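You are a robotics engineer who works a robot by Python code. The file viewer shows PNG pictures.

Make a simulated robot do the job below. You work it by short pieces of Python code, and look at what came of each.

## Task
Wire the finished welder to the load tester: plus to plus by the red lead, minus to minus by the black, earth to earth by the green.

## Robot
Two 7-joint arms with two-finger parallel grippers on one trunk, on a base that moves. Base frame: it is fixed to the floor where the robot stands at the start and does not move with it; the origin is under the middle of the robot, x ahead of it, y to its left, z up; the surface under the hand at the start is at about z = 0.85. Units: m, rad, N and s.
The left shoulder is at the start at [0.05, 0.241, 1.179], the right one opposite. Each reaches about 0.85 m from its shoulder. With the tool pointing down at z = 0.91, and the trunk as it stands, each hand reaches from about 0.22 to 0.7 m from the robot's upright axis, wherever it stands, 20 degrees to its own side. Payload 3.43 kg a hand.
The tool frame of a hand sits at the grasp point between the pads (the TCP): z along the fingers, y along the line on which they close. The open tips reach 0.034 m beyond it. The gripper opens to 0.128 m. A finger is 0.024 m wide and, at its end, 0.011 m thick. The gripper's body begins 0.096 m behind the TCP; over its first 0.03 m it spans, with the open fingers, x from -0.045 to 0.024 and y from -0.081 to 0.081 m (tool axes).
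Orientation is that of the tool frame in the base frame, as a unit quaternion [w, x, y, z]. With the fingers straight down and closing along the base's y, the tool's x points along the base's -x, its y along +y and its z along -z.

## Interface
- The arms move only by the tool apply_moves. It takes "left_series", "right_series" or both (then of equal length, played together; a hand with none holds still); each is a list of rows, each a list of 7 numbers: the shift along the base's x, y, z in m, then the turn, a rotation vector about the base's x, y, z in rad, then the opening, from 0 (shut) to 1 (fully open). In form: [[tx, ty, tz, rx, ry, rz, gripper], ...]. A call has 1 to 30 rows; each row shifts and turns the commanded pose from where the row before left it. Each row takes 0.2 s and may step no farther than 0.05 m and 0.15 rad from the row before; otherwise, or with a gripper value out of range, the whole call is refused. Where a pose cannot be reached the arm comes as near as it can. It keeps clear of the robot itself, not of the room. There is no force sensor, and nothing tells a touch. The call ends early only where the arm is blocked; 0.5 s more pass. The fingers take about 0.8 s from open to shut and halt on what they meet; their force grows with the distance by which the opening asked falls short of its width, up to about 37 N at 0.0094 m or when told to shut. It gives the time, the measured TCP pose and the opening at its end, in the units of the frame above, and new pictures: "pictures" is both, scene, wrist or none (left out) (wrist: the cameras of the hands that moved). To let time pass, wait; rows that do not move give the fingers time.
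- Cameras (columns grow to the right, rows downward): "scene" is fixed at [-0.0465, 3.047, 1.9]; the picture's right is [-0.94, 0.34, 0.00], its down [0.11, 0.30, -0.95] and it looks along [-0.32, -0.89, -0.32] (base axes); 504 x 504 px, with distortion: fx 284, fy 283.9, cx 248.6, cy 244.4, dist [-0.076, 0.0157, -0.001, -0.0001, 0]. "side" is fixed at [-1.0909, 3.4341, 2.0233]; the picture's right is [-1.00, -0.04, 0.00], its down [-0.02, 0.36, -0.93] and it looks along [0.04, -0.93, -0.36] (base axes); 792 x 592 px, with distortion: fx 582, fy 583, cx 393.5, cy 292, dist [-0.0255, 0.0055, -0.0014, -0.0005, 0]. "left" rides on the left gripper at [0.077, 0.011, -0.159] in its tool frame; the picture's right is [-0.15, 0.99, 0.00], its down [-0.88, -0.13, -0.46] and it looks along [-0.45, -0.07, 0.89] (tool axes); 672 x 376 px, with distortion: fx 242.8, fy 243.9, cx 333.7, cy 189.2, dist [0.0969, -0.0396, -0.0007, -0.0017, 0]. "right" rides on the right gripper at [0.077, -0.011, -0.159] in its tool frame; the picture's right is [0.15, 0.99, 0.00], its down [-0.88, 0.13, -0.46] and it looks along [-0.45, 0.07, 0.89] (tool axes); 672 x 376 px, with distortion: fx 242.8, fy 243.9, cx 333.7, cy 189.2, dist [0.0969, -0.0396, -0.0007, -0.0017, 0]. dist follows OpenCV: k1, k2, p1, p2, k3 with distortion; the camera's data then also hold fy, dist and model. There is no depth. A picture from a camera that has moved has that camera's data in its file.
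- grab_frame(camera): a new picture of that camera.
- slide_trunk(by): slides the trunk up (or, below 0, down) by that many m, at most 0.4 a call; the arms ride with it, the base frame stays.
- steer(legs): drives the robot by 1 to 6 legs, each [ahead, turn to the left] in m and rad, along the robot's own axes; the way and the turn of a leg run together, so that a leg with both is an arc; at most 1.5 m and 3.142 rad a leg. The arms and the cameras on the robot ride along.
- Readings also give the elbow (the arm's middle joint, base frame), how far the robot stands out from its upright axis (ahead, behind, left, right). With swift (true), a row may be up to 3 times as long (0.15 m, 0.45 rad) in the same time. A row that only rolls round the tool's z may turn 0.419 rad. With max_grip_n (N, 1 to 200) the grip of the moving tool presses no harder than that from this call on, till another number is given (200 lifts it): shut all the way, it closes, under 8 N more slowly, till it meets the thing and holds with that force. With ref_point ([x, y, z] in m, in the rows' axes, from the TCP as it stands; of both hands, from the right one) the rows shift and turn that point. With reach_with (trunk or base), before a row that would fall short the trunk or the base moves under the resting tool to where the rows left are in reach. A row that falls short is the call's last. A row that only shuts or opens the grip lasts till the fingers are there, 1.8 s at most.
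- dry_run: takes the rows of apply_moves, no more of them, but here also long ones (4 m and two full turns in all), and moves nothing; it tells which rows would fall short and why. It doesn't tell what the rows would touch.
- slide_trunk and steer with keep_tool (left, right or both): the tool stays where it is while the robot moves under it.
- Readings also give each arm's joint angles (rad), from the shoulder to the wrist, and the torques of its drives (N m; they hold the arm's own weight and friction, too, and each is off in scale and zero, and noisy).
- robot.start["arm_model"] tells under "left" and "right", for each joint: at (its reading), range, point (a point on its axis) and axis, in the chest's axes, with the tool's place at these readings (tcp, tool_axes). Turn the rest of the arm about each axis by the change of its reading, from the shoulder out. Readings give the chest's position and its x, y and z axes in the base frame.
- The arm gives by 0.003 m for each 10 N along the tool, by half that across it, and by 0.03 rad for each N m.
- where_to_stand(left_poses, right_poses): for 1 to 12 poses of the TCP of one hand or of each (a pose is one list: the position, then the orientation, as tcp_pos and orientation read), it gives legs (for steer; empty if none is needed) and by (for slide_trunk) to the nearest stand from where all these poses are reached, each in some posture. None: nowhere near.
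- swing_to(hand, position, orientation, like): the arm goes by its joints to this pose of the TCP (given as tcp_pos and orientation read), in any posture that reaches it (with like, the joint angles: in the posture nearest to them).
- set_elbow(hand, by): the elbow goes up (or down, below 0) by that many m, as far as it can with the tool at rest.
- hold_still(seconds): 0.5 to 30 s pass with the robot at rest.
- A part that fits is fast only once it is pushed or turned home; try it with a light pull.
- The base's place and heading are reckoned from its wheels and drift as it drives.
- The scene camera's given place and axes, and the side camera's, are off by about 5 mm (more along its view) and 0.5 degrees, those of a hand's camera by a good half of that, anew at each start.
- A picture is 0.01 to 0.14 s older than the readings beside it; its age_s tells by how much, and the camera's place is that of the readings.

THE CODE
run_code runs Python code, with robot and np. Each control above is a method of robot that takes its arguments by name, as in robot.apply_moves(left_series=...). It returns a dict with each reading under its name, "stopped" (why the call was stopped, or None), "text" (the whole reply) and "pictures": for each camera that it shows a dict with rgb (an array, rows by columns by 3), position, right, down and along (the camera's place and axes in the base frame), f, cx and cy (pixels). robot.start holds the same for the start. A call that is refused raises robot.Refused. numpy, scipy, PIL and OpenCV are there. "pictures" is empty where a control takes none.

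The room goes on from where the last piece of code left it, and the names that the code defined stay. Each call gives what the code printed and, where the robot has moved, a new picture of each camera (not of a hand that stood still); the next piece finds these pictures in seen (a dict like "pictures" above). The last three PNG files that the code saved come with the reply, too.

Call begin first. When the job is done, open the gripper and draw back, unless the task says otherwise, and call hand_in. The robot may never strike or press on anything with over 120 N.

Request:
begin()

```text
The code runs in /workdir/runs/start0.
time: 0.0
left_tcp_pos: [0.3258, 0.1811, 1.1857]
left_orientation: [0.0, -0.001, 1.0, -0.002]
left_opening: 0.1281
left_joint angles: [2.203, 0.796, -1.463, 1.963, 2.224, -1.885, 1.302]
left_joint torques: [9.52, -0.99, 4.47, -2.85, -0.13, -0.03, -0.04]
left_elbow: [0.2342, 0.4484, 1.3165]
right_tcp_pos: [0.4009, -0.1796, 1.222]
right_orientation: [0.0, -0.001, 1.0, 0.001]
right_opening: 0.1281
right_joint angles: [2.143, 0.644, -1.431, 1.6, -1.056, 2.011, -2.032]
right_joint torques: [11.5, -1.73, 4.97, -1.69, 0.02, -0.09, 0.05]
right_elbow: [0.269, -0.4116, 1.323]
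trunk travel left (down, up): [-0.35, 0.051]
robot x, y, heading: [0.0034, -0.002, 0.002]
stands out: [0.447, 0.28, 0.51, 0.477]
chest position: [0.0001, -0.0014, 1.1791]
chest axes: [[1.0, 0.0, 0.0], [0.0, 1.0, 0.0], [0.0, 0.0, 1.0]]
at 0 s; pictures: scene, right, left, side
```

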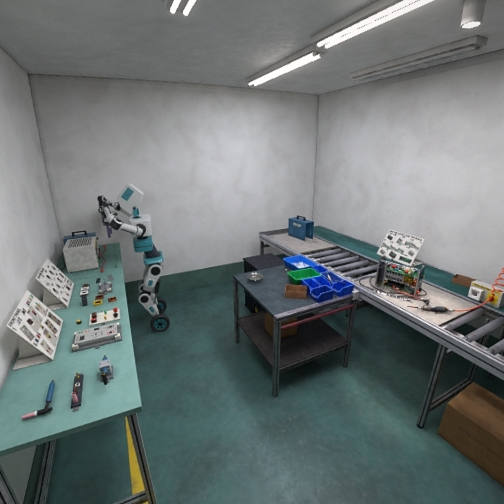

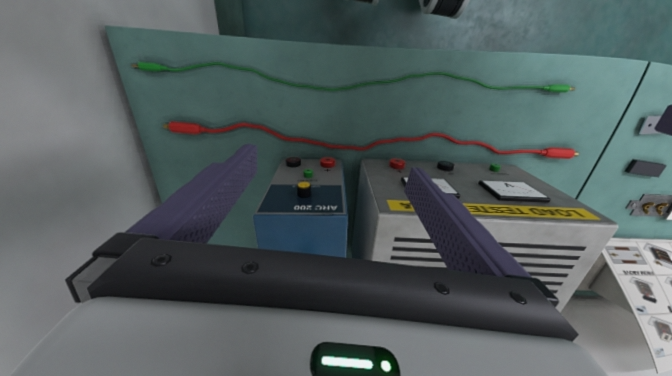

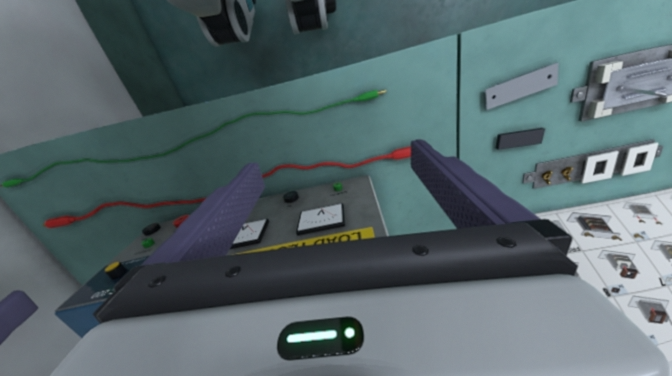

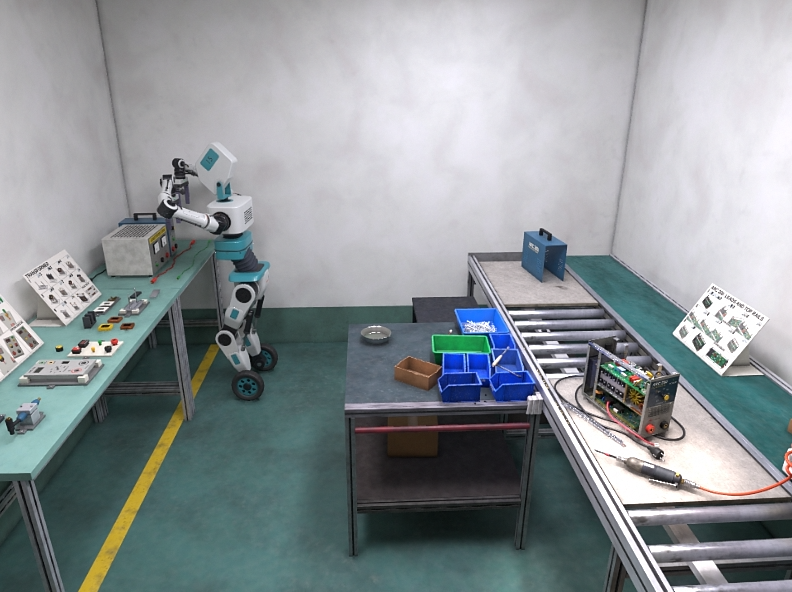

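```python
import cv2, json
from PIL import Image
s=robot.start
print(s.keys())
for k,v in s['pictures'].items():
    print(k,{a:(b if a!='rgb' else b.shape) for a,b in v.items()})
print(s['arm_model'])
def crop(rgb,box,scale,name):
    x0,y0,x1,y1=box
    im=Image.fromarray(rgb[y0:y1,x0:x1]).resize((int((x1-x0)*scale),int((y1-y0)*scale)),Image.LANCZOS)
    im.save(name)
P=s['pictures']
crop(P['side']['rgb'],(60,130,300,330),5,'a.png')
crop(P['right']['rgb'],(90,10,672,300),2.5,'b.png')
crop(P['scene']['rgb'],(0,170,200,450),4,'c.png')
```

```text
dict_keys(['stopped', 'text', 'time', 'left_tcp_pos', 'left_orientation', 'left_opening', 'left_joint angles', 'left_joint torques', 'left_elbow', 'right_tcp_pos', 'right_orientation', 'right_opening', 'right_joint angles', 'right_joint torques', 'right_elbow', 'trunk travel left (down, up)', 'robot x, y, heading', 'stands out', 'chest position', 'chest axes', 'pictures', 'arm_model'])
scene {'position': array([-0.0465,  3.047 ,  1.9   ]), 'right': array([-0.9393,  0.343 ,  0.    ]), 'down': array([ 0.1104,  0.3024, -0.9468]), 'along': array([-0.3247, -0.8893, -0.3219]), 'f': 284.0, 'cx': 248.6, 'cy': 244.4, 'fy': 283.9, 'dist': array([-0.076 ,  0.0157, -0.001 , -0.0001,  0.    ]), 'model': 'radial', 'age_s': 0.049, 'rgb': (504, 504, 3)}
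right {'position': array([ 0.3246, -0.1916,  1.3816]), 'right': array([-0.1439,  0.9896,  0.0012]), 'down': array([0.8805, 0.1276, 0.4566]), 'along': array([ 0.4517,  0.0668, -0.8897]), 'f': 242.8, 'cx': 333.7, 'cy': 189.2, 'fy': 243.9, 'dist': array([ 0.0969, -0.0396, -0.0007, -0.0017,  0.    ]), 'model': 'radial', 'age_s': 0.031, 'rgb': (376, 672, 3)}
left {'position': array([0.2486, 0.1925, 1.3445]), 'right': array([ 0.1432,  0.9897, -0.0032]), 'down': array([ 0.8816, -0.1261,  0.4548]), 'along': array([ 0.4497, -0.068 , -0.8906]), 'f': 242.8, 'cx': 333.7, 'cy': 189.2, 'fy': 243.9, 'dist': array([ 0.0969, -0.0396, -0.0007, -0.0017,  0.    ]), 'model': 'radial', 'age_s': 0.03, 'rgb': (376, 672, 3)}
side {'position': array([-1.0909,  3.4341,  2.0233]), 'right': array([-0.9991, -0.0427,  0.    ]), 'down': array([-0.0153,  0.3573, -0.9339]), 'along': array([ 0.0399, -0.933 , -0.3576]), 'f': 582.0, 'cx': 393.5, 'cy': 292.0, 'fy': 583.0, 'dist': array([-0.0255,  0.0055, -0.0014, -0.0005,  0.    ]), 'model': 'radial', 'age_s': 0.059, 'rgb': (592, 792, 3)}
{'left': {'at': [2.20226, 0.79535, -1.46224, 1.96262, 2.22285, -1.88408, 1.30202], 'range': [[-1.15192, 2.96706], [-0.40143, 2.56563], [-2.56563, 2.56563], [0.03491, 2.51327], [-2.86234, 2.86234], [-2.00713, 2.00713], [-3.00197, 3.00197]], 'point': [[0.05, 0.1767, 0.0], [0.05, 0.2411, 0.0], [0.1025, 0.3076, 0.0384], [0.2353, 0.4486, 0.1382], [0.2741, 0.3686, 0.1795], [0.3261, 0.1817, 0.2428], [0.326, 0.1816, 0.1878]], 'axis': [[0.0, -1.0, 0.0], [-0.5903, 0.0, 0.8072], [-0.565, -0.7141, -0.4132], [0.6493, -0.0758, -0.7568], [-0.2547, 0.9159, -0.3103], [-0.9636, -0.2674, 0.0019], [0.0012, 0.0026, 1.0]], 'slides': [False, False, False, False, False, False, False], 'tcp': [0.3258, 0.1811, 0.0068], 'tool_axes': [[-1.0, -0.0019,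 0.0012], [-0.0019, 1.0, -0.0026], [-0.0012, -0.0026, -1.0]]}, 'right': {'at': [2.14309, 0.64385, -1.4303, 1.60082, -1.05523, 2.00992, -2.03244], 'range': [[-1.15192, 2.96706], [-0.40143, 2.56563], [-2.56563, 2.56563], [0.03491, 2.51327], [-2.86234, 2.86234], [-2.00713, 2.00713], [-3.00197, 3.00197]], 'point': [[0.05, -0.1768, 0.0], [0.05, -0.2412, 0.0], [0.1125, -0.297, 0.0403], [0.2669, -0.4114, 0.1431], [0.3193, -0.3452, 0.1929], [0.4016, -0.18, 0.2799], [0.4017, -0.18, 0.2249]], 'axis': [[0.0, -1.0, 0.0], [0.5416, 0.0, -0.8406], [0.6723, -0.6002, 0.4332], [-0.6069, -0.1119, 0.7868], [0.4035, 0.8096, 0.4264], [-0.895, 0.4462, -0.0003], [0.0008, 0.0011, -1.0]], 'slides': [False, False, False, False, False, False, False], 'tcp': [0.4018, -0.1798, 0.0439], 'tool_axes': [[-1.0, 0.0009, -0.0008], [0.0009, 1.0, 0.0011], [0.0008, 0.0011, -1.0]]}}
at 0 s; pictures: a.png, b.png, c.png
```

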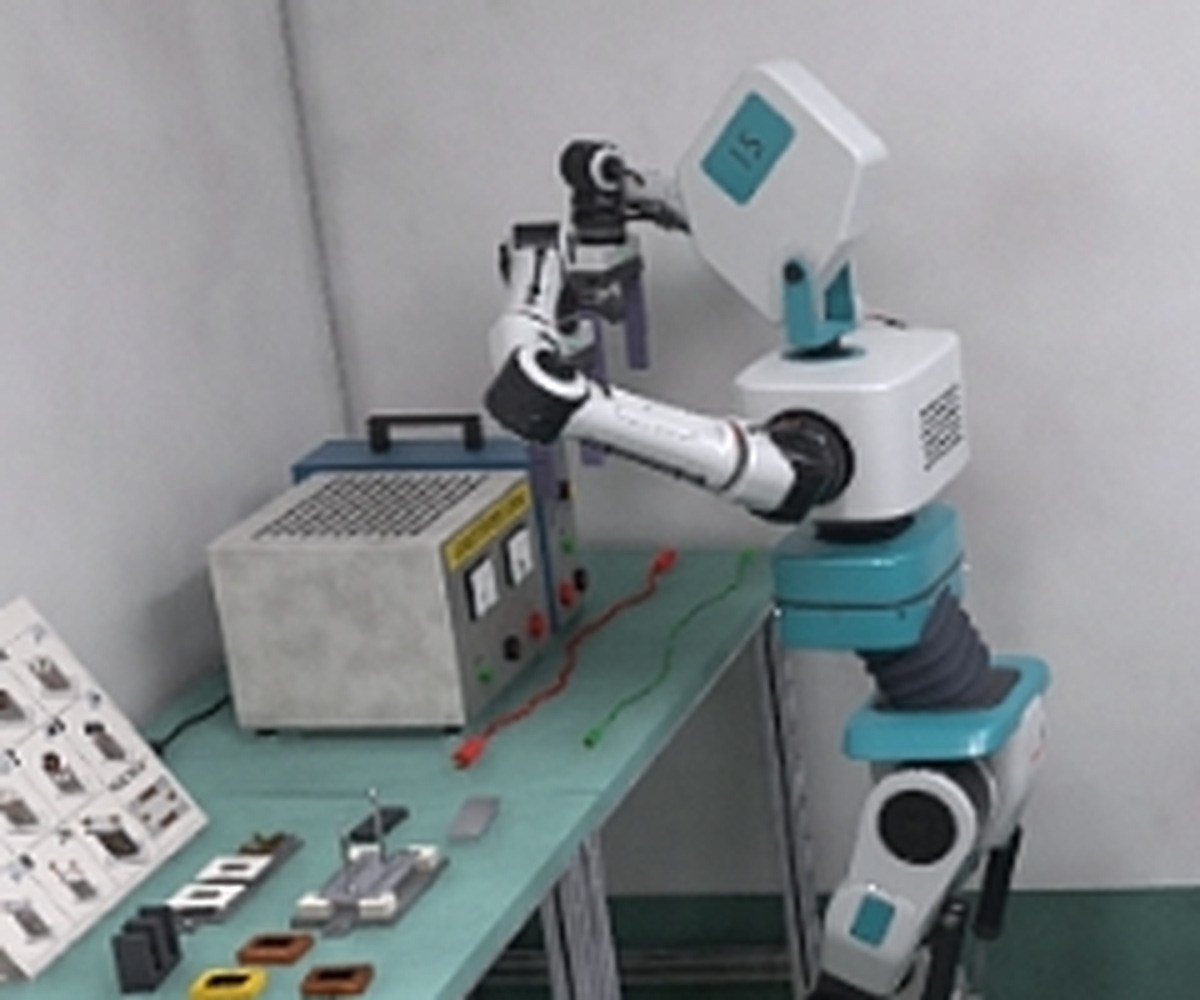

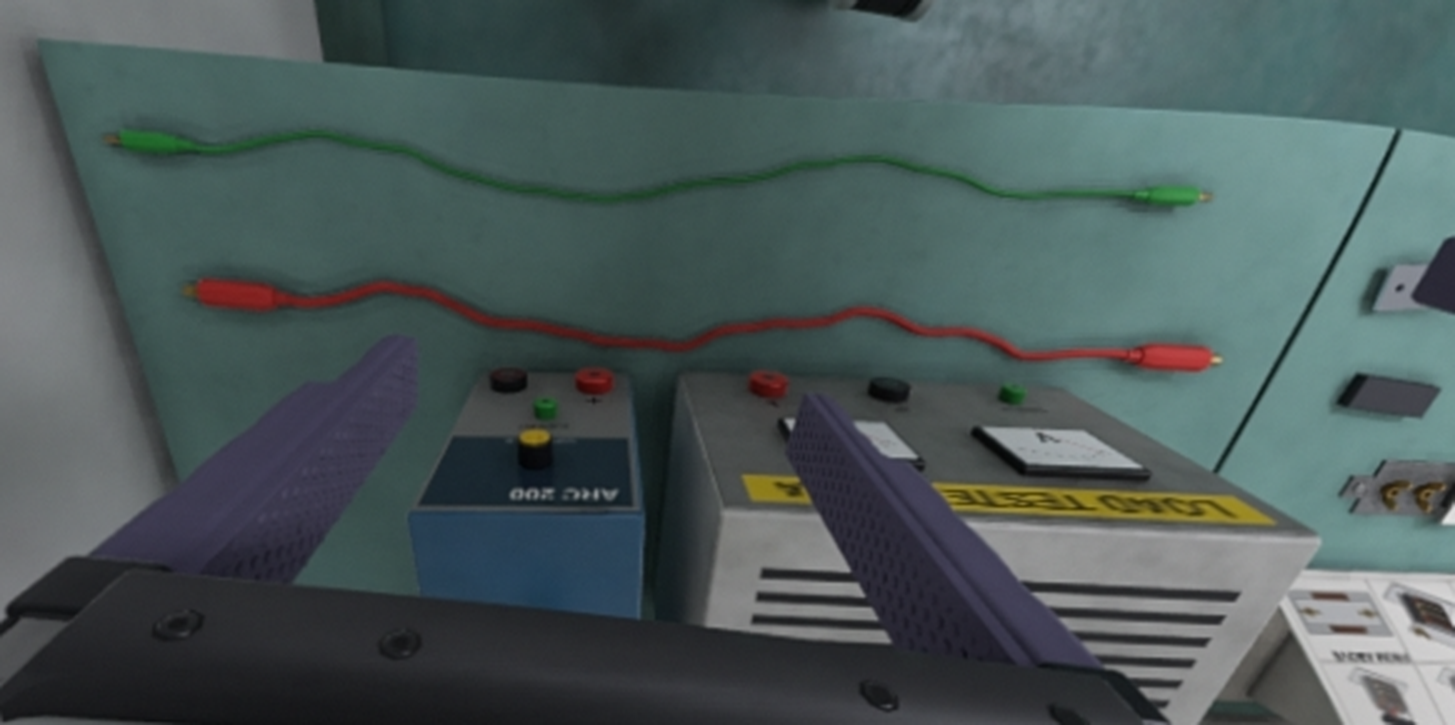

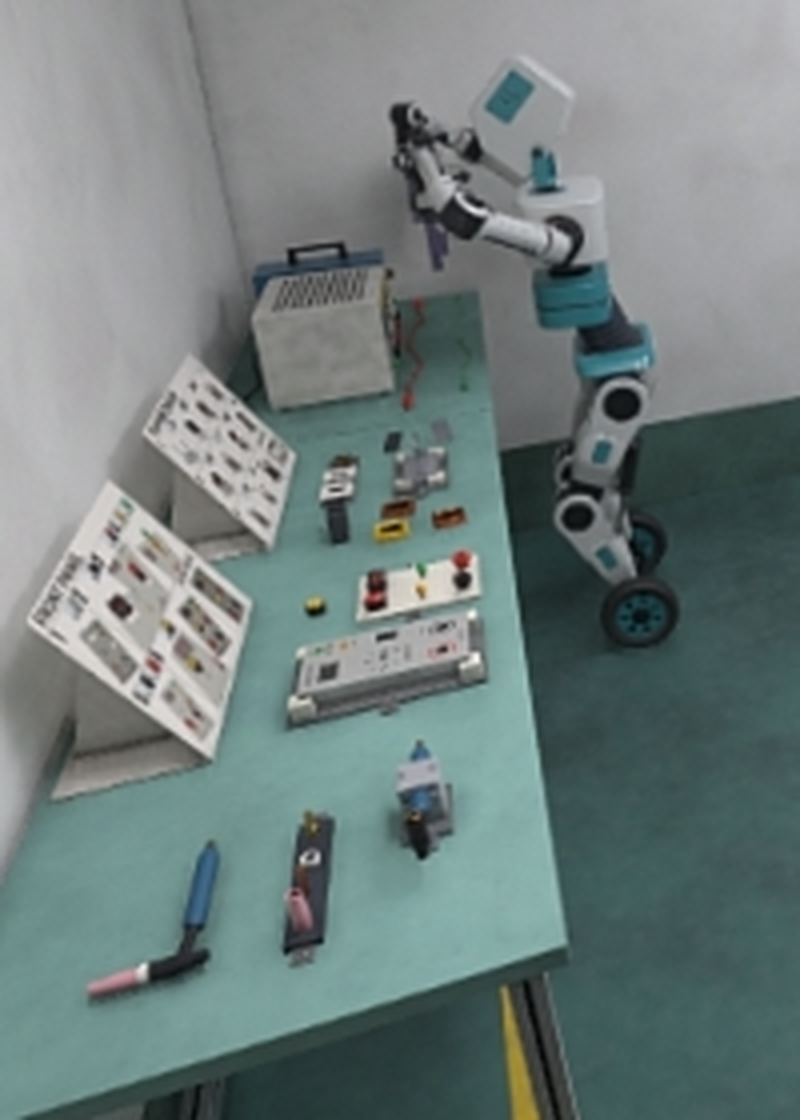

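```python
crop(P['side']['rgb'],(520,300,792,540),5,'a.png')
crop(P['side']['rgb'],(330,220,600,480),5,'b.png')
crop(P['scene']['rgb'],(220,200,504,420),5,'c.png')
```

```text
at 0 s; pictures: a.png, b.png, c.png
```

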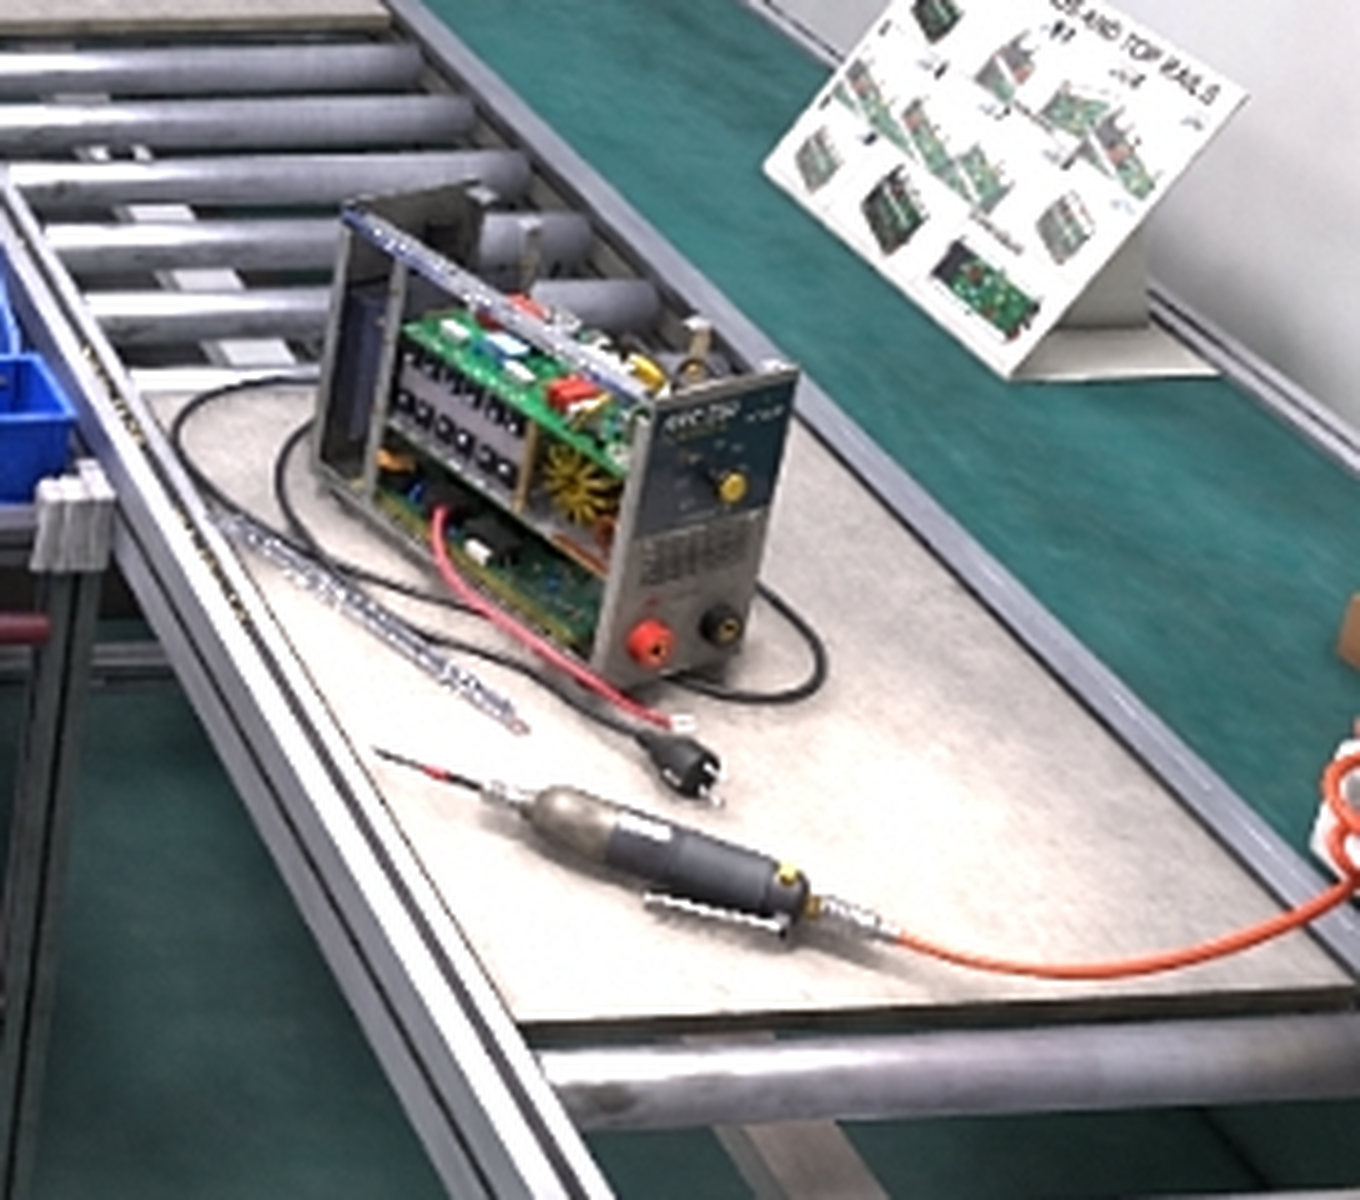

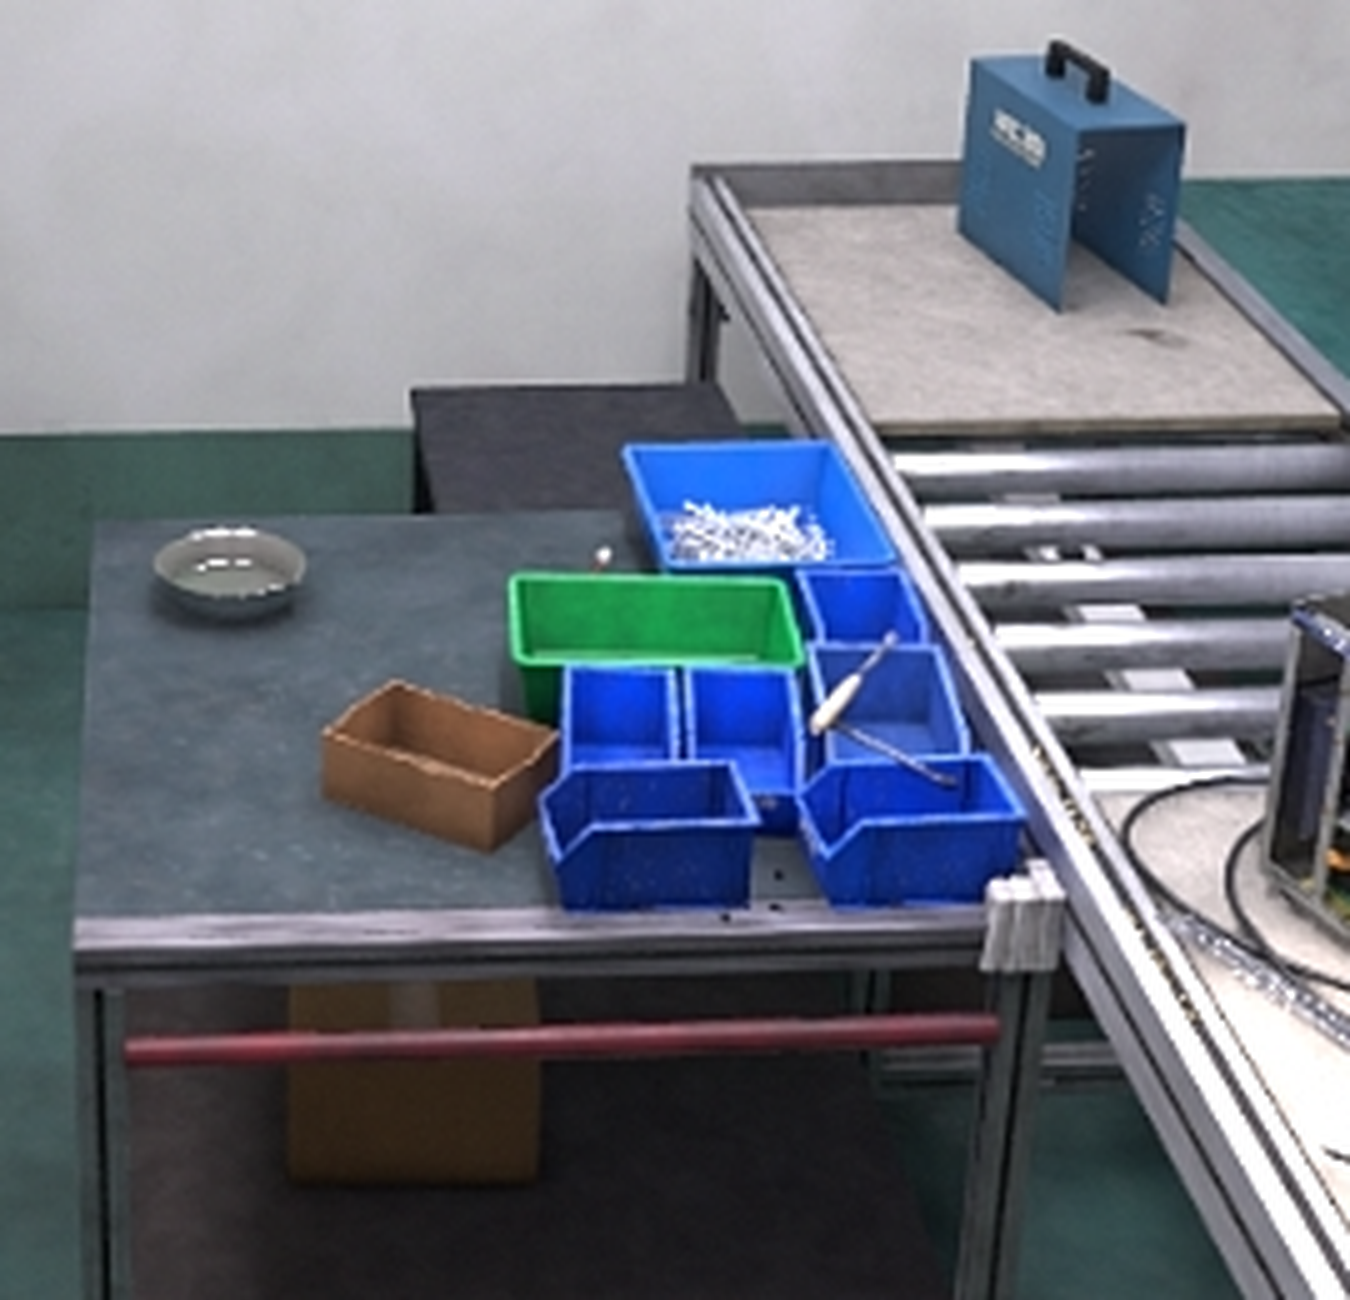

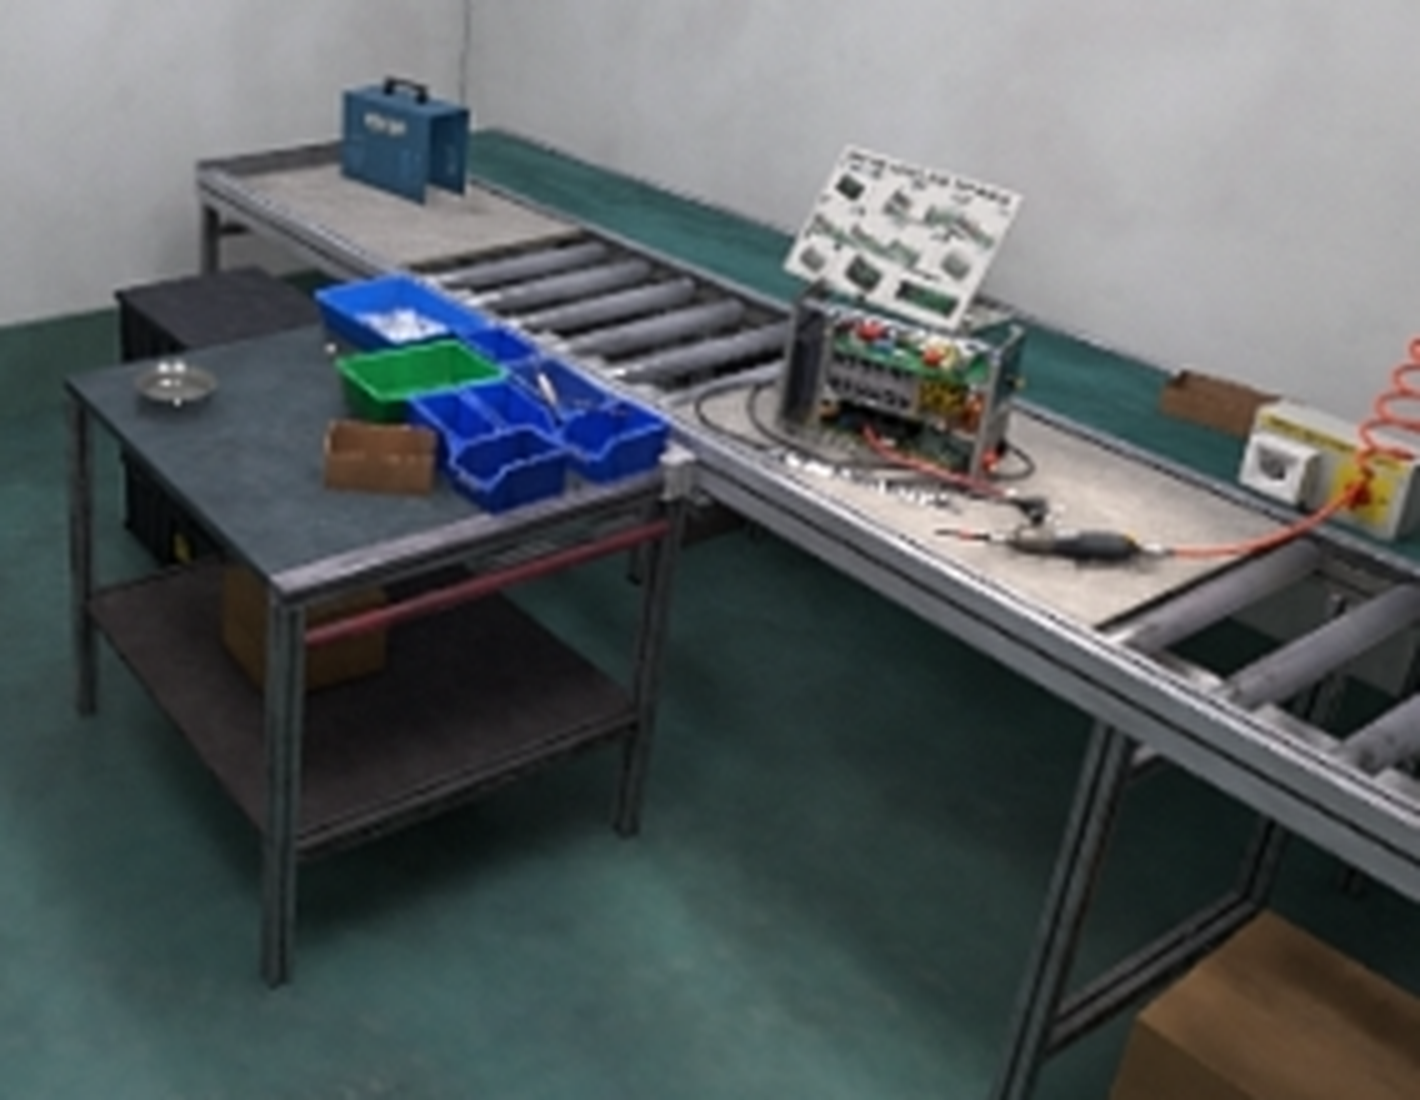

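```python
from scipy.spatial.transform import Rotation as Rot
def Kof(c): return np.array([[c['f'],0,c['cx']],[0,c.get('fy',c['f']),c['cy']],[0,0,1.]])
def Rof(c):
    M=np.array([c['right'],c['down'],c['along']]).T
    u,_,vt=np.linalg.svd(M); return u@vt
def ray(c,uv):
    p=cv2.undistortPointsIter(np.array([[uv]],float),Kof(c),np.array(c['dist'],float),None,None,(3,100,1e-9))[0,0]
    d=Rof(c)@np.array([p[0],p[1],1.]); return np.array(c['position']),d/np.linalg.norm(d)
def hit(c,uv,val,ax=2):
    o,d=ray(c,uv); return o+d*(val-o[ax])/d[ax]
def proj(c,pts):
    pts=np.atleast_2d(np.array(pts,float)); q=(pts-np.array(c['position']))@Rof(c)
    return cv2.projectPoints(q,np.zeros(3),np.zeros(3),Kof(c),np.array(c['dist'],float))[0][:,0]
def tri(obs):
    A=np.zeros((3,3));b=np.zeros(3)
    for c,uv in obs:
        o,d=ray(c,uv);M=np.eye(3)-np.outer(d,d);A+=M;b+=M@o
    p=np.linalg.solve(A,b)
    return p,[np.round(proj(c,p)[0]-np.array(uv),1) for c,uv in obs]
np.set_printoptions(precision=4,suppress=True,linewidth=160)
R0=P['right'];L0=P['left'];S0=P['side']
for n,a,b in [('grnL',(560,89),(368,95)),('redL',(560,153),(400,154)),('tE',(494,167),(337,187)),('t-',(445,165),(291,197)),('redR',(183,128),(60,222)),('w-',(293,162),(151,230))]:
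    print(n,tri([(R0,a),(L0,b)]))
for n,a in [('gRtip',(132,66)),('gRb',(168,68)),('gLtip',(575,89)),('gLb',(544,88)),('rRtip',(163,127)),('rRb',(205,129)),('rLtip',(580,154)),('rLb',(540,152)),('corner',(106,26)),('edge',(400,50)),('edge',(649,61))]:
    print(n,hit(R0,a,0.86))
```

```text
grnL (array([0.3128, 0.2471, 0.8573]), [array([ 0.4, -1.5]), array([0.4, 1.5])])
redL (array([0.4284, 0.3001, 0.8758]), [array([ 0. , -1.1]), array([0.3, 1. ])])
tE (array([0.4703, 0.1661, 0.8992]), [array([-0. , -0.4]), array([0.1, 0.4])])
t- (array([0.48  , 0.0674, 0.8981]), [array([-0. , -0.2]), array([0.1, 0.2])])
redR (array([ 0.4974, -0.4902,  0.8446]), [array([-0.2, -0.7]), array([0.4, 0.5])])
w- (array([ 0.5193, -0.25  ,  0.8944]), [array([-0. , -0.5]), array([0.2, 0.4])])
gRtip [ 0.3925 -0.5542  0.86  ]
gRb [ 0.3851 -0.4916  0.86  ]
gLtip [0.3117 0.2736 0.86  ]
gLb [0.3177 0.2151 0.86  ]
rRtip [ 0.4982 -0.5202  0.86  ]
rRb [ 0.4888 -0.4384  0.86  ]
rLtip [0.4303 0.3592 0.86  ]
rLb [0.4373 0.2747 0.86  ]
corner [ 0.3356 -0.5833  0.86  ]
edge [ 0.2909 -0.0733  0.86  ]
edge [0.2447 0.3864 0.86  ]
at 0 s; pictures: none, as the robot has not moved
```

```python
ST={'r':robot.start}
def q2R(q): return Rot.from_quat([q[1],q[2],q[3],q[0]])
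def R2q(R): x,y,z,w=R.as_quat(); return [float(w),float(x),float(y),float(z)]
def pose(h): r=ST['r']; return np.array(r[h+'_tcp_pos']),q2R(r[h+'_orientation'])
GR={'left':1.0,'right':1.0}
def upd(r):
    ST['r']=r
    if r.get('stopped'): print('STOPPED:',r['stopped'])
    return r
def mkrows(p0,R0_,p1,R1,g,step=0.04,astep=0.12,n=None):
    dp=np.array(p1)-p0; rv=(R1*R0_.inv()).as_rotvec()
    if n is None: n=max(1,int(np.ceil(max(np.linalg.norm(dp)/step,np.linalg.norm(rv)/astep))))
    return [[*map(float,dp/n),*map(float,rv/n),float(g)] for _ in range(n)]
def show(h):
    p,R=pose(h); r=ST['r']; M=R.as_matrix()
    print(h,'t',r['time'],'p',p,'x',M[:,0].round(3),'z',M[:,2].round(3),'open',r[h+'_opening'],'q',r[h+'_joint angles'],'elb',r[h+'_elbow'])
def run(h,rows,pictures='none',**kw):
    for i in range(0,len(rows),30):
        r=upd(robot.apply_moves(**{h+'_series':rows[i:i+30]},pictures=pictures if i+30>=len(rows) else 'none',**kw))
        if r.get('stopped'): break
    return r
def goto(h,p1=None,R1=None,g=None,step=0.04,astep=0.12,**kw):
    p0,R0_=pose(h)
    if p1 is None:p1=p0
    if R1 is None:R1=R0_
    if g is not None: GR[h]=g
    return run(h,mkrows(p0,R0_,p1,R1,GR[h],step,astep),**kw)
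def dry(h,wps):
    p0,R0_=pose(h); rows=[]
    for p1,R1 in wps:
        rows+=mkrows(p0,R0_,p1,R1,GR[h],n=1); p0,R0_=np.array(p1),R1
    r=robot.dry_run(**{h+'_series':rows}); print(r['text']); return r
DOWN=q2R([0,0,1,0])
def Rz(d): return Rot.from_euler('z',d,degrees=True)
def Ry(d): return Rot.from_euler('y',d,degrees=True)
def Rx(d): return Rot.from_euler('x',d,degrees=True)
r=dry('right',[([0.62,-0.25,1.33],Ry(-15)*DOWN)])
r=dry('left',[([0.62,0.25,1.30],Ry(-15)*DOWN)])
print(r.keys())
```

```text
right hand would fall short: row 1 (row 1: joint 6, 7 at its end (1 is at the shoulder); short by 0.033 m and 0.035 rad; the last pose is in reach with the trunk moved by 0.05 m; with reach_with the robot looks for a place from which the rows are in reach)
left hand would fall short: row 1 (row 1: the arm is stretched; short by 0.007 m and 0.0 rad; the last pose is in reach with the trunk moved by 0.05 m; with reach_with the robot looks for a place from which the rows are in reach)
dict_keys(['stopped', 'text', 'left hand would fall short', 'pictures'])
at 0 s; pictures: scene, side
```

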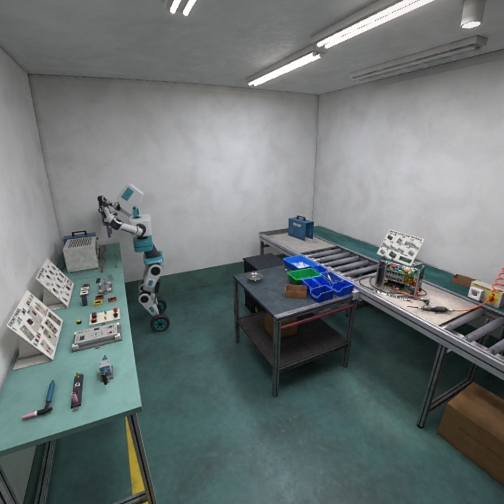

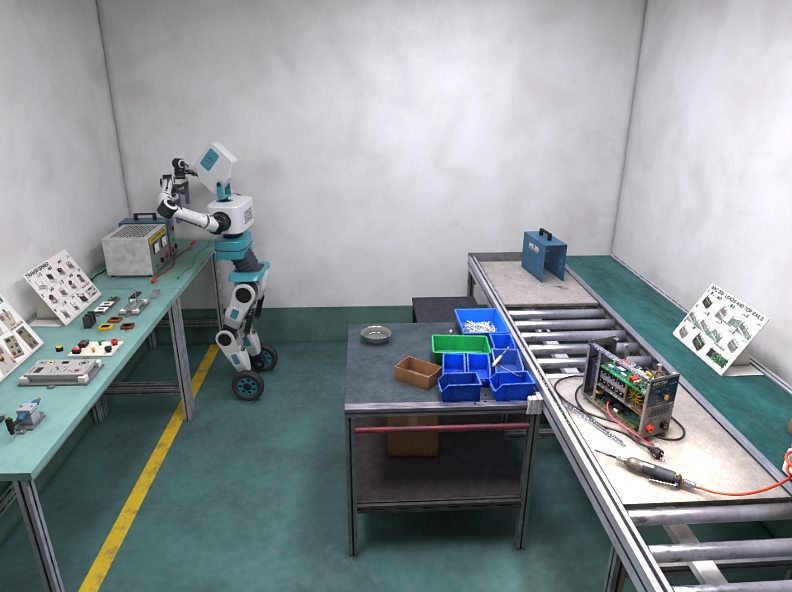

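```python
r=dry('left',[([0.62,0.33,1.22],Ry(-25)*DOWN)])
r=dry('right',[([0.62,-0.40,1.25],Ry(-25)*DOWN)])
r=dry('right',[([0.62,-0.38,1.25],Rz(20)*Ry(-25)*DOWN)])
```

```text
every row is in reach
every row is in reach
right hand would fall short: row 1 (row 1: joint 7 at its end (1 is at the shoulder); short by 0.072 m and 0.122 rad; another posture of the arm reaches the last pose; with reach_with the robot looks for a place from which the rows are in reach)
at 0 s; pictures: scene, side
```

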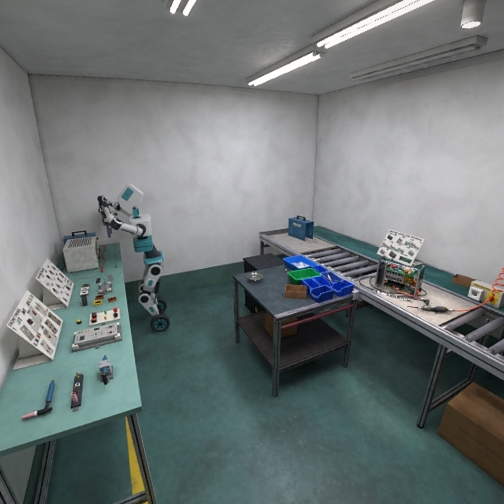

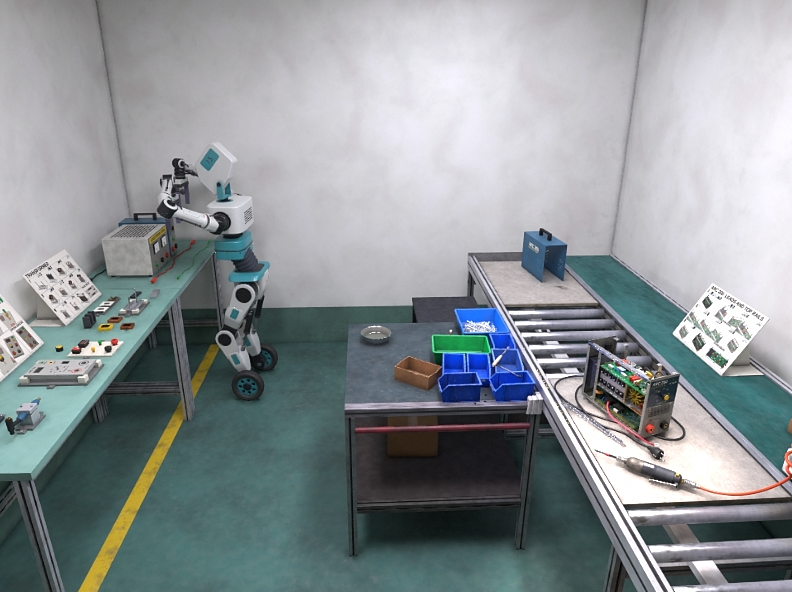

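```python
print(hit(S0,(300,306),0),hit(S0,(300,340),0),hit(S0,(400,306),0),hit(P['scene'],(200,268),0),hit(P['scene'],(170,273),0))
print(hit(R0,(217,20),0),hit(R0,(244,20),0), hit(R0,(160,200),0.85), hit(R0,(106,26),0.85))
print(hit(S0,(150,213),-0.2,1),hit(S0,(150,222),-0.15,1))
r=goto('left',[0.62,0.33,1.22],Ry(-25)*DOWN); show('left')
```

```text
[-0.0257 -1.4503  0.    ] [-0.1633 -0.7404  0.    ] [-0.9399 -1.4901  0.    ] [-0.7779 -1.3275  0.    ] [-0.282  -1.2901  0.    ]
[ 0.2497 -0.7364  0.    ] [ 0.2295 -0.6166  0.    ] [ 0.6838 -0.5628  0.85  ] [ 0.3358 -0.5909  0.85  ]
[ 0.6497 -0.2     1.1528] [ 0.6347 -0.15    1.1056]
left t 3.0 p [0.6203 0.3269 1.2209] x [-0.907  0.003 -0.422] z [ 0.422  0.003 -0.907] open 0.1281 q [2.094, 0.696, -1.62, 1.094, 1.627, -1.607, 0.394] elb [0.2703, 0.4229, 1.3014]
at 3 s; pictures: scene, left, side
```

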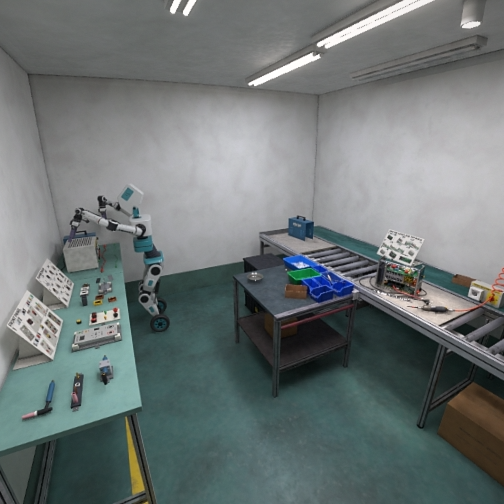

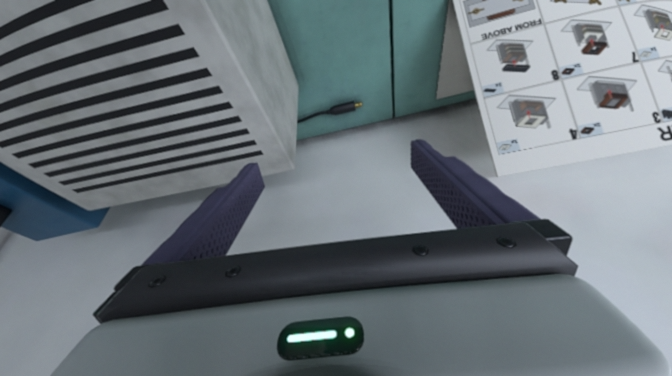

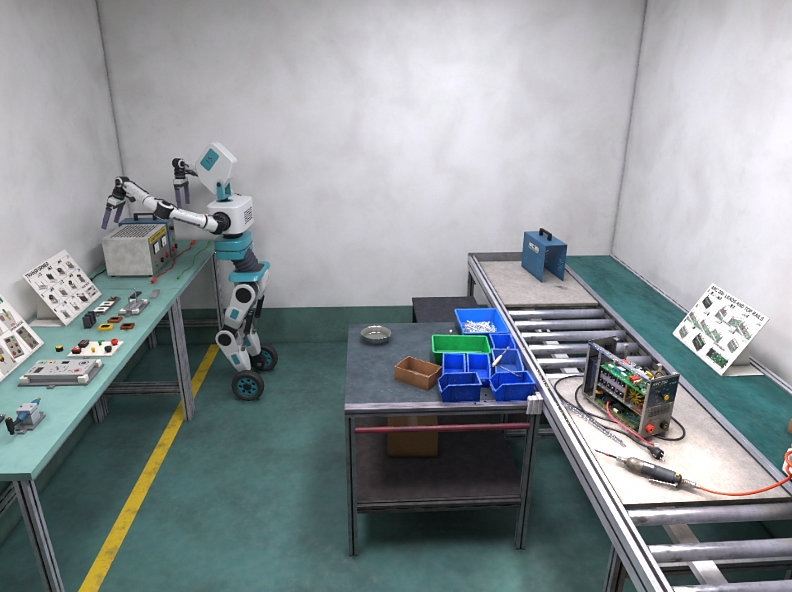

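```python
L1=seen['left']
for n,a in [('tip',(363,104)),('back',(330,111)),('cable',(298,121)),('benchback',(340,131)),('benchback',(470,101)),('testercorner',(298,84)),('seam',(393,118))]:
    print(n,hit(L1,a,0.86))
crop(L1['rgb'],(230,40,480,180),5,'a.png')
r=goto('right',[0.62,-0.40,1.25],Ry(-25)*DOWN); show('right')
```

```text
tip [0.8004 0.3898 0.86  ]
back [0.8044 0.3162 0.86  ]
cable [0.8173 0.2403 0.86  ]
benchback [0.8626 0.3319 0.86  ]
benchback [0.839 0.623 0.86 ]
testercorner [0.7336 0.2624 0.86  ]
seam [0.8496 0.4575 0.86  ]
right t 5.2 p [ 0.6209 -0.3988  1.2509] x [-0.908 -0.    -0.42 ] z [ 0.42  -0.002 -0.908] open 0.1281 q [2.19, 0.681, -1.752, 0.831, -1.424, 1.623, -3.0] elb [0.2582, -0.4188, 1.3211]
at 5 s; pictures: scene, right, side, a.png
```

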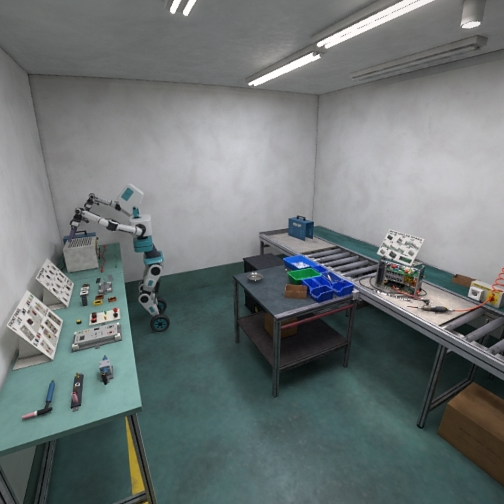

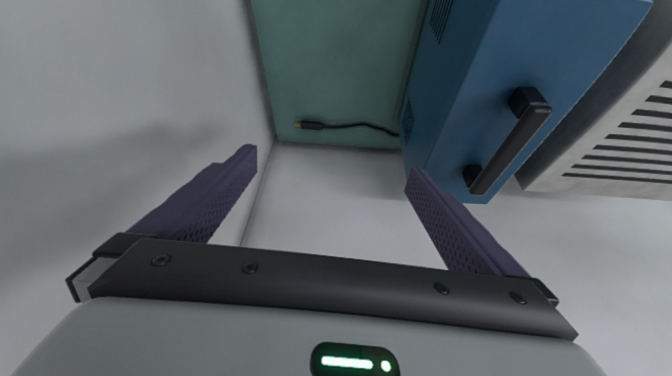

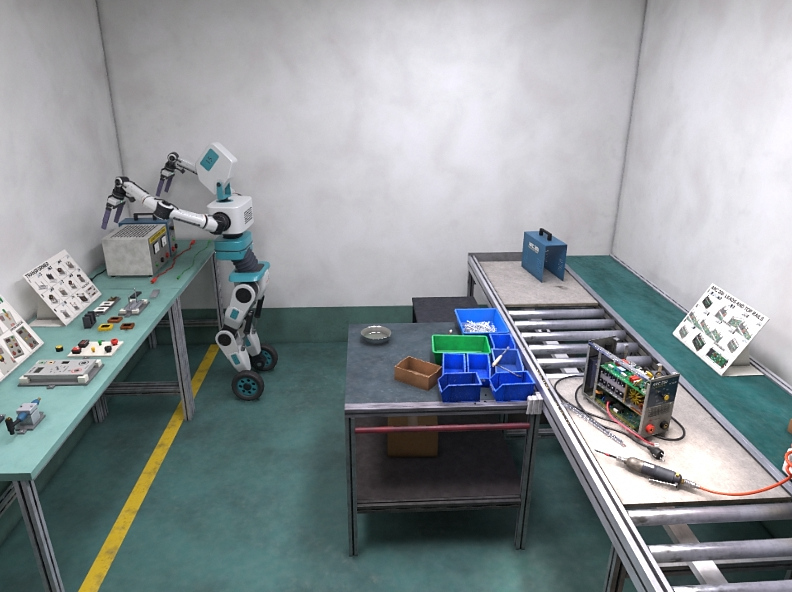

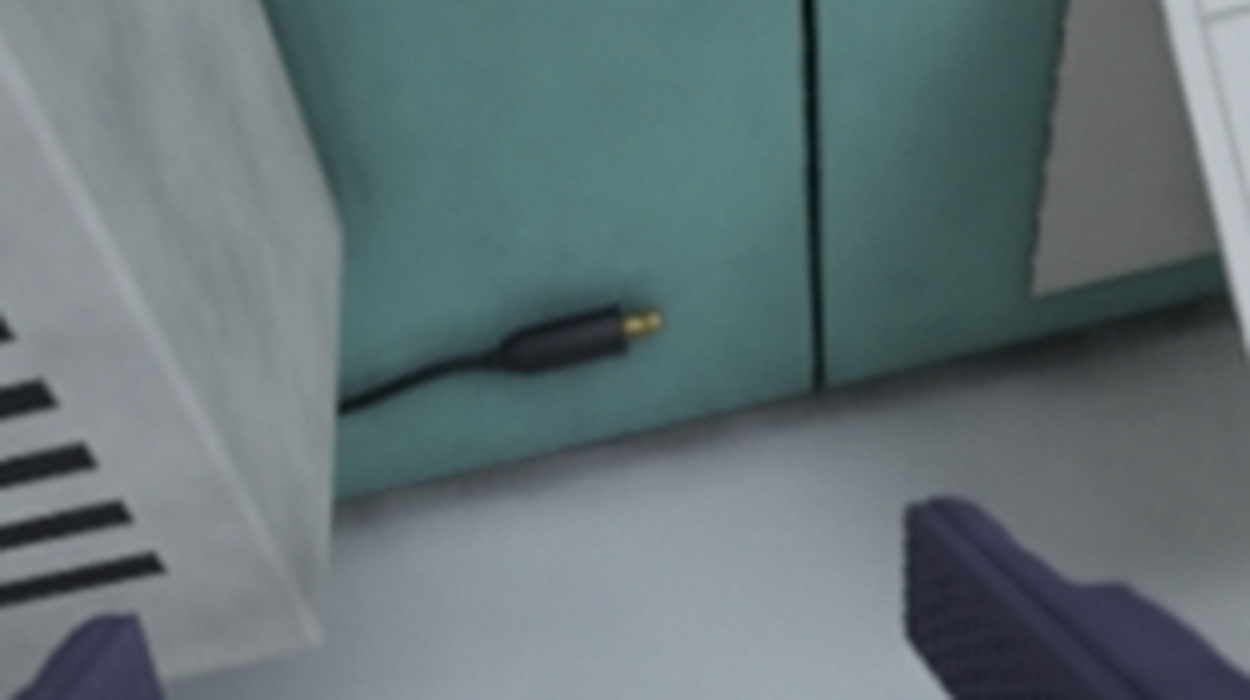

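```python
R1=seen['right']
for n,a in [('tip',(294,124)),('back',(325,126)),('cable',(398,135)),('wallcorner',(276,141)),('wall',(402,151)),('welderback',(399,122)),('welderside',(424,10)),('sidewall',(252,10))]:
    print(n,hit(R1,a,0.855))
from scipy.optimize import least_squares
AM=robot.start['arm_model']
def fk(h,q,chest=None,full=False):
    m=AM[h]; R=np.eye(3); t=np.zeros(3); pts=[]
    for i in range(7):
        a=np.array(m['axis'][i]);a=a/np.linalg.norm(a);p=np.array(m['point'][i])
        pts.append(R@p+t)
        Ri=Rot.from_rotvec(a*(q[i]-m['at'][i])).as_matrix()
        t=t+R@(p-Ri@p); R=R@Ri
    pos=R@np.array(m['tcp'])+t; A=R@np.array(m['tool_axes']).T
    if chest is None: chest=(np.array(ST['r']['chest position']),np.array(ST['r']['chest axes']).T)
    c,C=chest
    if full: return c+C@pos,C@A,[c+C@x for x in pts]
    return c+C@pos,C@A
for h in ['left','right']:
    p,A,pts=fk(h,ST['r'][h+'_joint angles'],full=True); print(p,pose(h)[0],(Rot.from_matrix(A)*pose(h)[1].inv()).magnitude(),pts[3],ST['r'][h+'_elbow'])
def ik(h,p,R,q0,chest=None,wc=0.002):
    rg=np.array(AM[h]['range']); mid=rg.mean(1); hw=(rg[:,1]-rg[:,0])/2
    def f(q):
        pp,A=fk(h,q,chest)
        return np.r_[(pp-p)*3,(Rot.from_matrix(A)*R.inv()).as_rotvec(),wc*10*((q-mid)/hw)**3]
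    s=least_squares(f,np.clip(q0,rg[:,0]+1e-3,rg[:,1]-1e-3),bounds=(rg[:,0],rg[:,1]),max_nfev=60)
    e=f(s.x); return s.x,np.linalg.norm(e[:3])/3,np.linalg.norm(e[3:6]),np.min(hw-abs(s.x-mid))
def iks(h,p,R,chest=None,n=12):
    rg=np.array(AM[h]['range']); rng=np.random.default_rng(0); out=[]
    for i in range(n):
        q,ep,er,m=ik(h,np.array(p),R,rng.uniform(rg[:,0],rg[:,1]),chest)
        if ep<0.003 and er<0.02 and not any(np.abs(q-o[0]).max()<0.3 for o in out): out.append((q,m))
    for q,m in out: print(h,q.round(2),'margin %.2f'%m,'elbow',fk(h,q,chest,True)[2][3].round(3))
    if not out: print(h,'none')
    return out
for h,y in [('right',-0.21),('left',0.07),('left',-0.21),('right',0.07)]:
    print(y); iks(h,[0.44,y,0.93],Rz(5.4)*Ry(-35)*DOWN)
```

```text
tip [ 0.8835 -0.491   0.855 ]
back [ 0.8747 -0.4127  0.855 ]
cable [ 0.8691 -0.2248  0.855 ]
wallcorner [ 0.9491 -0.5399  0.855 ]
wall [ 0.9191 -0.196   0.855 ]
welderback [ 0.8313 -0.2358  0.855 ]
welderside [ 0.6147 -0.2717  0.855 ]
sidewall [ 0.6595 -0.5626  0.855 ]
[0.6197 0.327  1.2185] [0.6207 0.3268 1.2197] 0.003643144075510415 [0.2673 0.424  1.3013] [0.2673, 0.4248, 1.3047]
[ 0.6203 -0.399   1.2484] [ 0.6209 -0.3988  1.2509] 0.0020237472571033 [ 0.2575 -0.4208  1.3207] [0.2582, -0.4188, 1.3211]
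-0.21
right [ 1.24  1.08 -1.43  2.39  0.78 -1.36  1.26] margin 0.13 elbow [ 0.204 -0.506  1.126]
right [-0.93  2.32  0.62  2.39  0.8  -0.92  1.73] margin 0.13 elbow [ 0.235 -0.46   1.295]
right [-0.93  2.32  0.62  2.39 -2.34  0.92 -1.41] margin 0.13 elbow [ 0.235 -0.46   1.295]
right [ 1.39  1.09 -1.6   2.39 -2.35  1.31 -1.83] margin 0.13 elbow [ 0.208 -0.506  1.148]
0.07
left [ 1.66  0.41 -1.85  2.17  0.92 -1.53  1.94] margin 0.34 elbow [0.341 0.347 1.197]
left [ 1.8   0.36 -1.98  2.17 -2.16  1.41 -1.12] margin 0.34 elbow [0.34  0.334 1.236]
left [ 0.3  -0.17 -0.61  2.17 -0.39 -2.01  0.47] margin 0.00 elbow [0.155 0.178 0.892]
-0.21
left none
0.07
right [ 1.61  0.03 -1.78  1.86  0.95 -1.49  1.82] margin 0.44 elbow [ 0.36  -0.232  1.186]
right [ 1.75 -0.   -1.89  1.86 -2.1   1.37 -1.24] margin 0.40 elbow [ 0.355 -0.221  1.225]
at 5 s; pictures: none, as the robot has not moved
```

```python
r=goto('right',[0.42,-0.30,1.22],DOWN); 
r=goto('left',[0.40,0.25,1.20],Ry(-10)*DOWN); show('left')
dry('left',[([0.40,0.10,1.0],Rz(5.4)*Ry(-30)*DOWN),([0.41,0.07,0.95],Rz(5.4)*Ry(-35)*DOWN)])
show('right')
```

```text
left t 8.4 p [0.3998 0.2491 1.2003] x [-0.983 -0.002 -0.181] z [ 0.181  0.002 -0.983] open 0.1281 q [2.225, 0.929, -1.527, 1.854, 1.974, -1.887, 0.998] elb [0.211, 0.4749, 1.3029]
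every row is in reach
right t 8.4 p [ 0.4203 -0.3015  1.22  ] x [-1.     0.002 -0.   ] z [-0.    -0.002 -1.   ] open 0.1281 q [2.405, 0.866, -1.85, 1.543, -1.042, 1.951, -2.436] elb [0.1992, -0.4643, 1.3341]
at 8 s; pictures: scene, right, left, side
```

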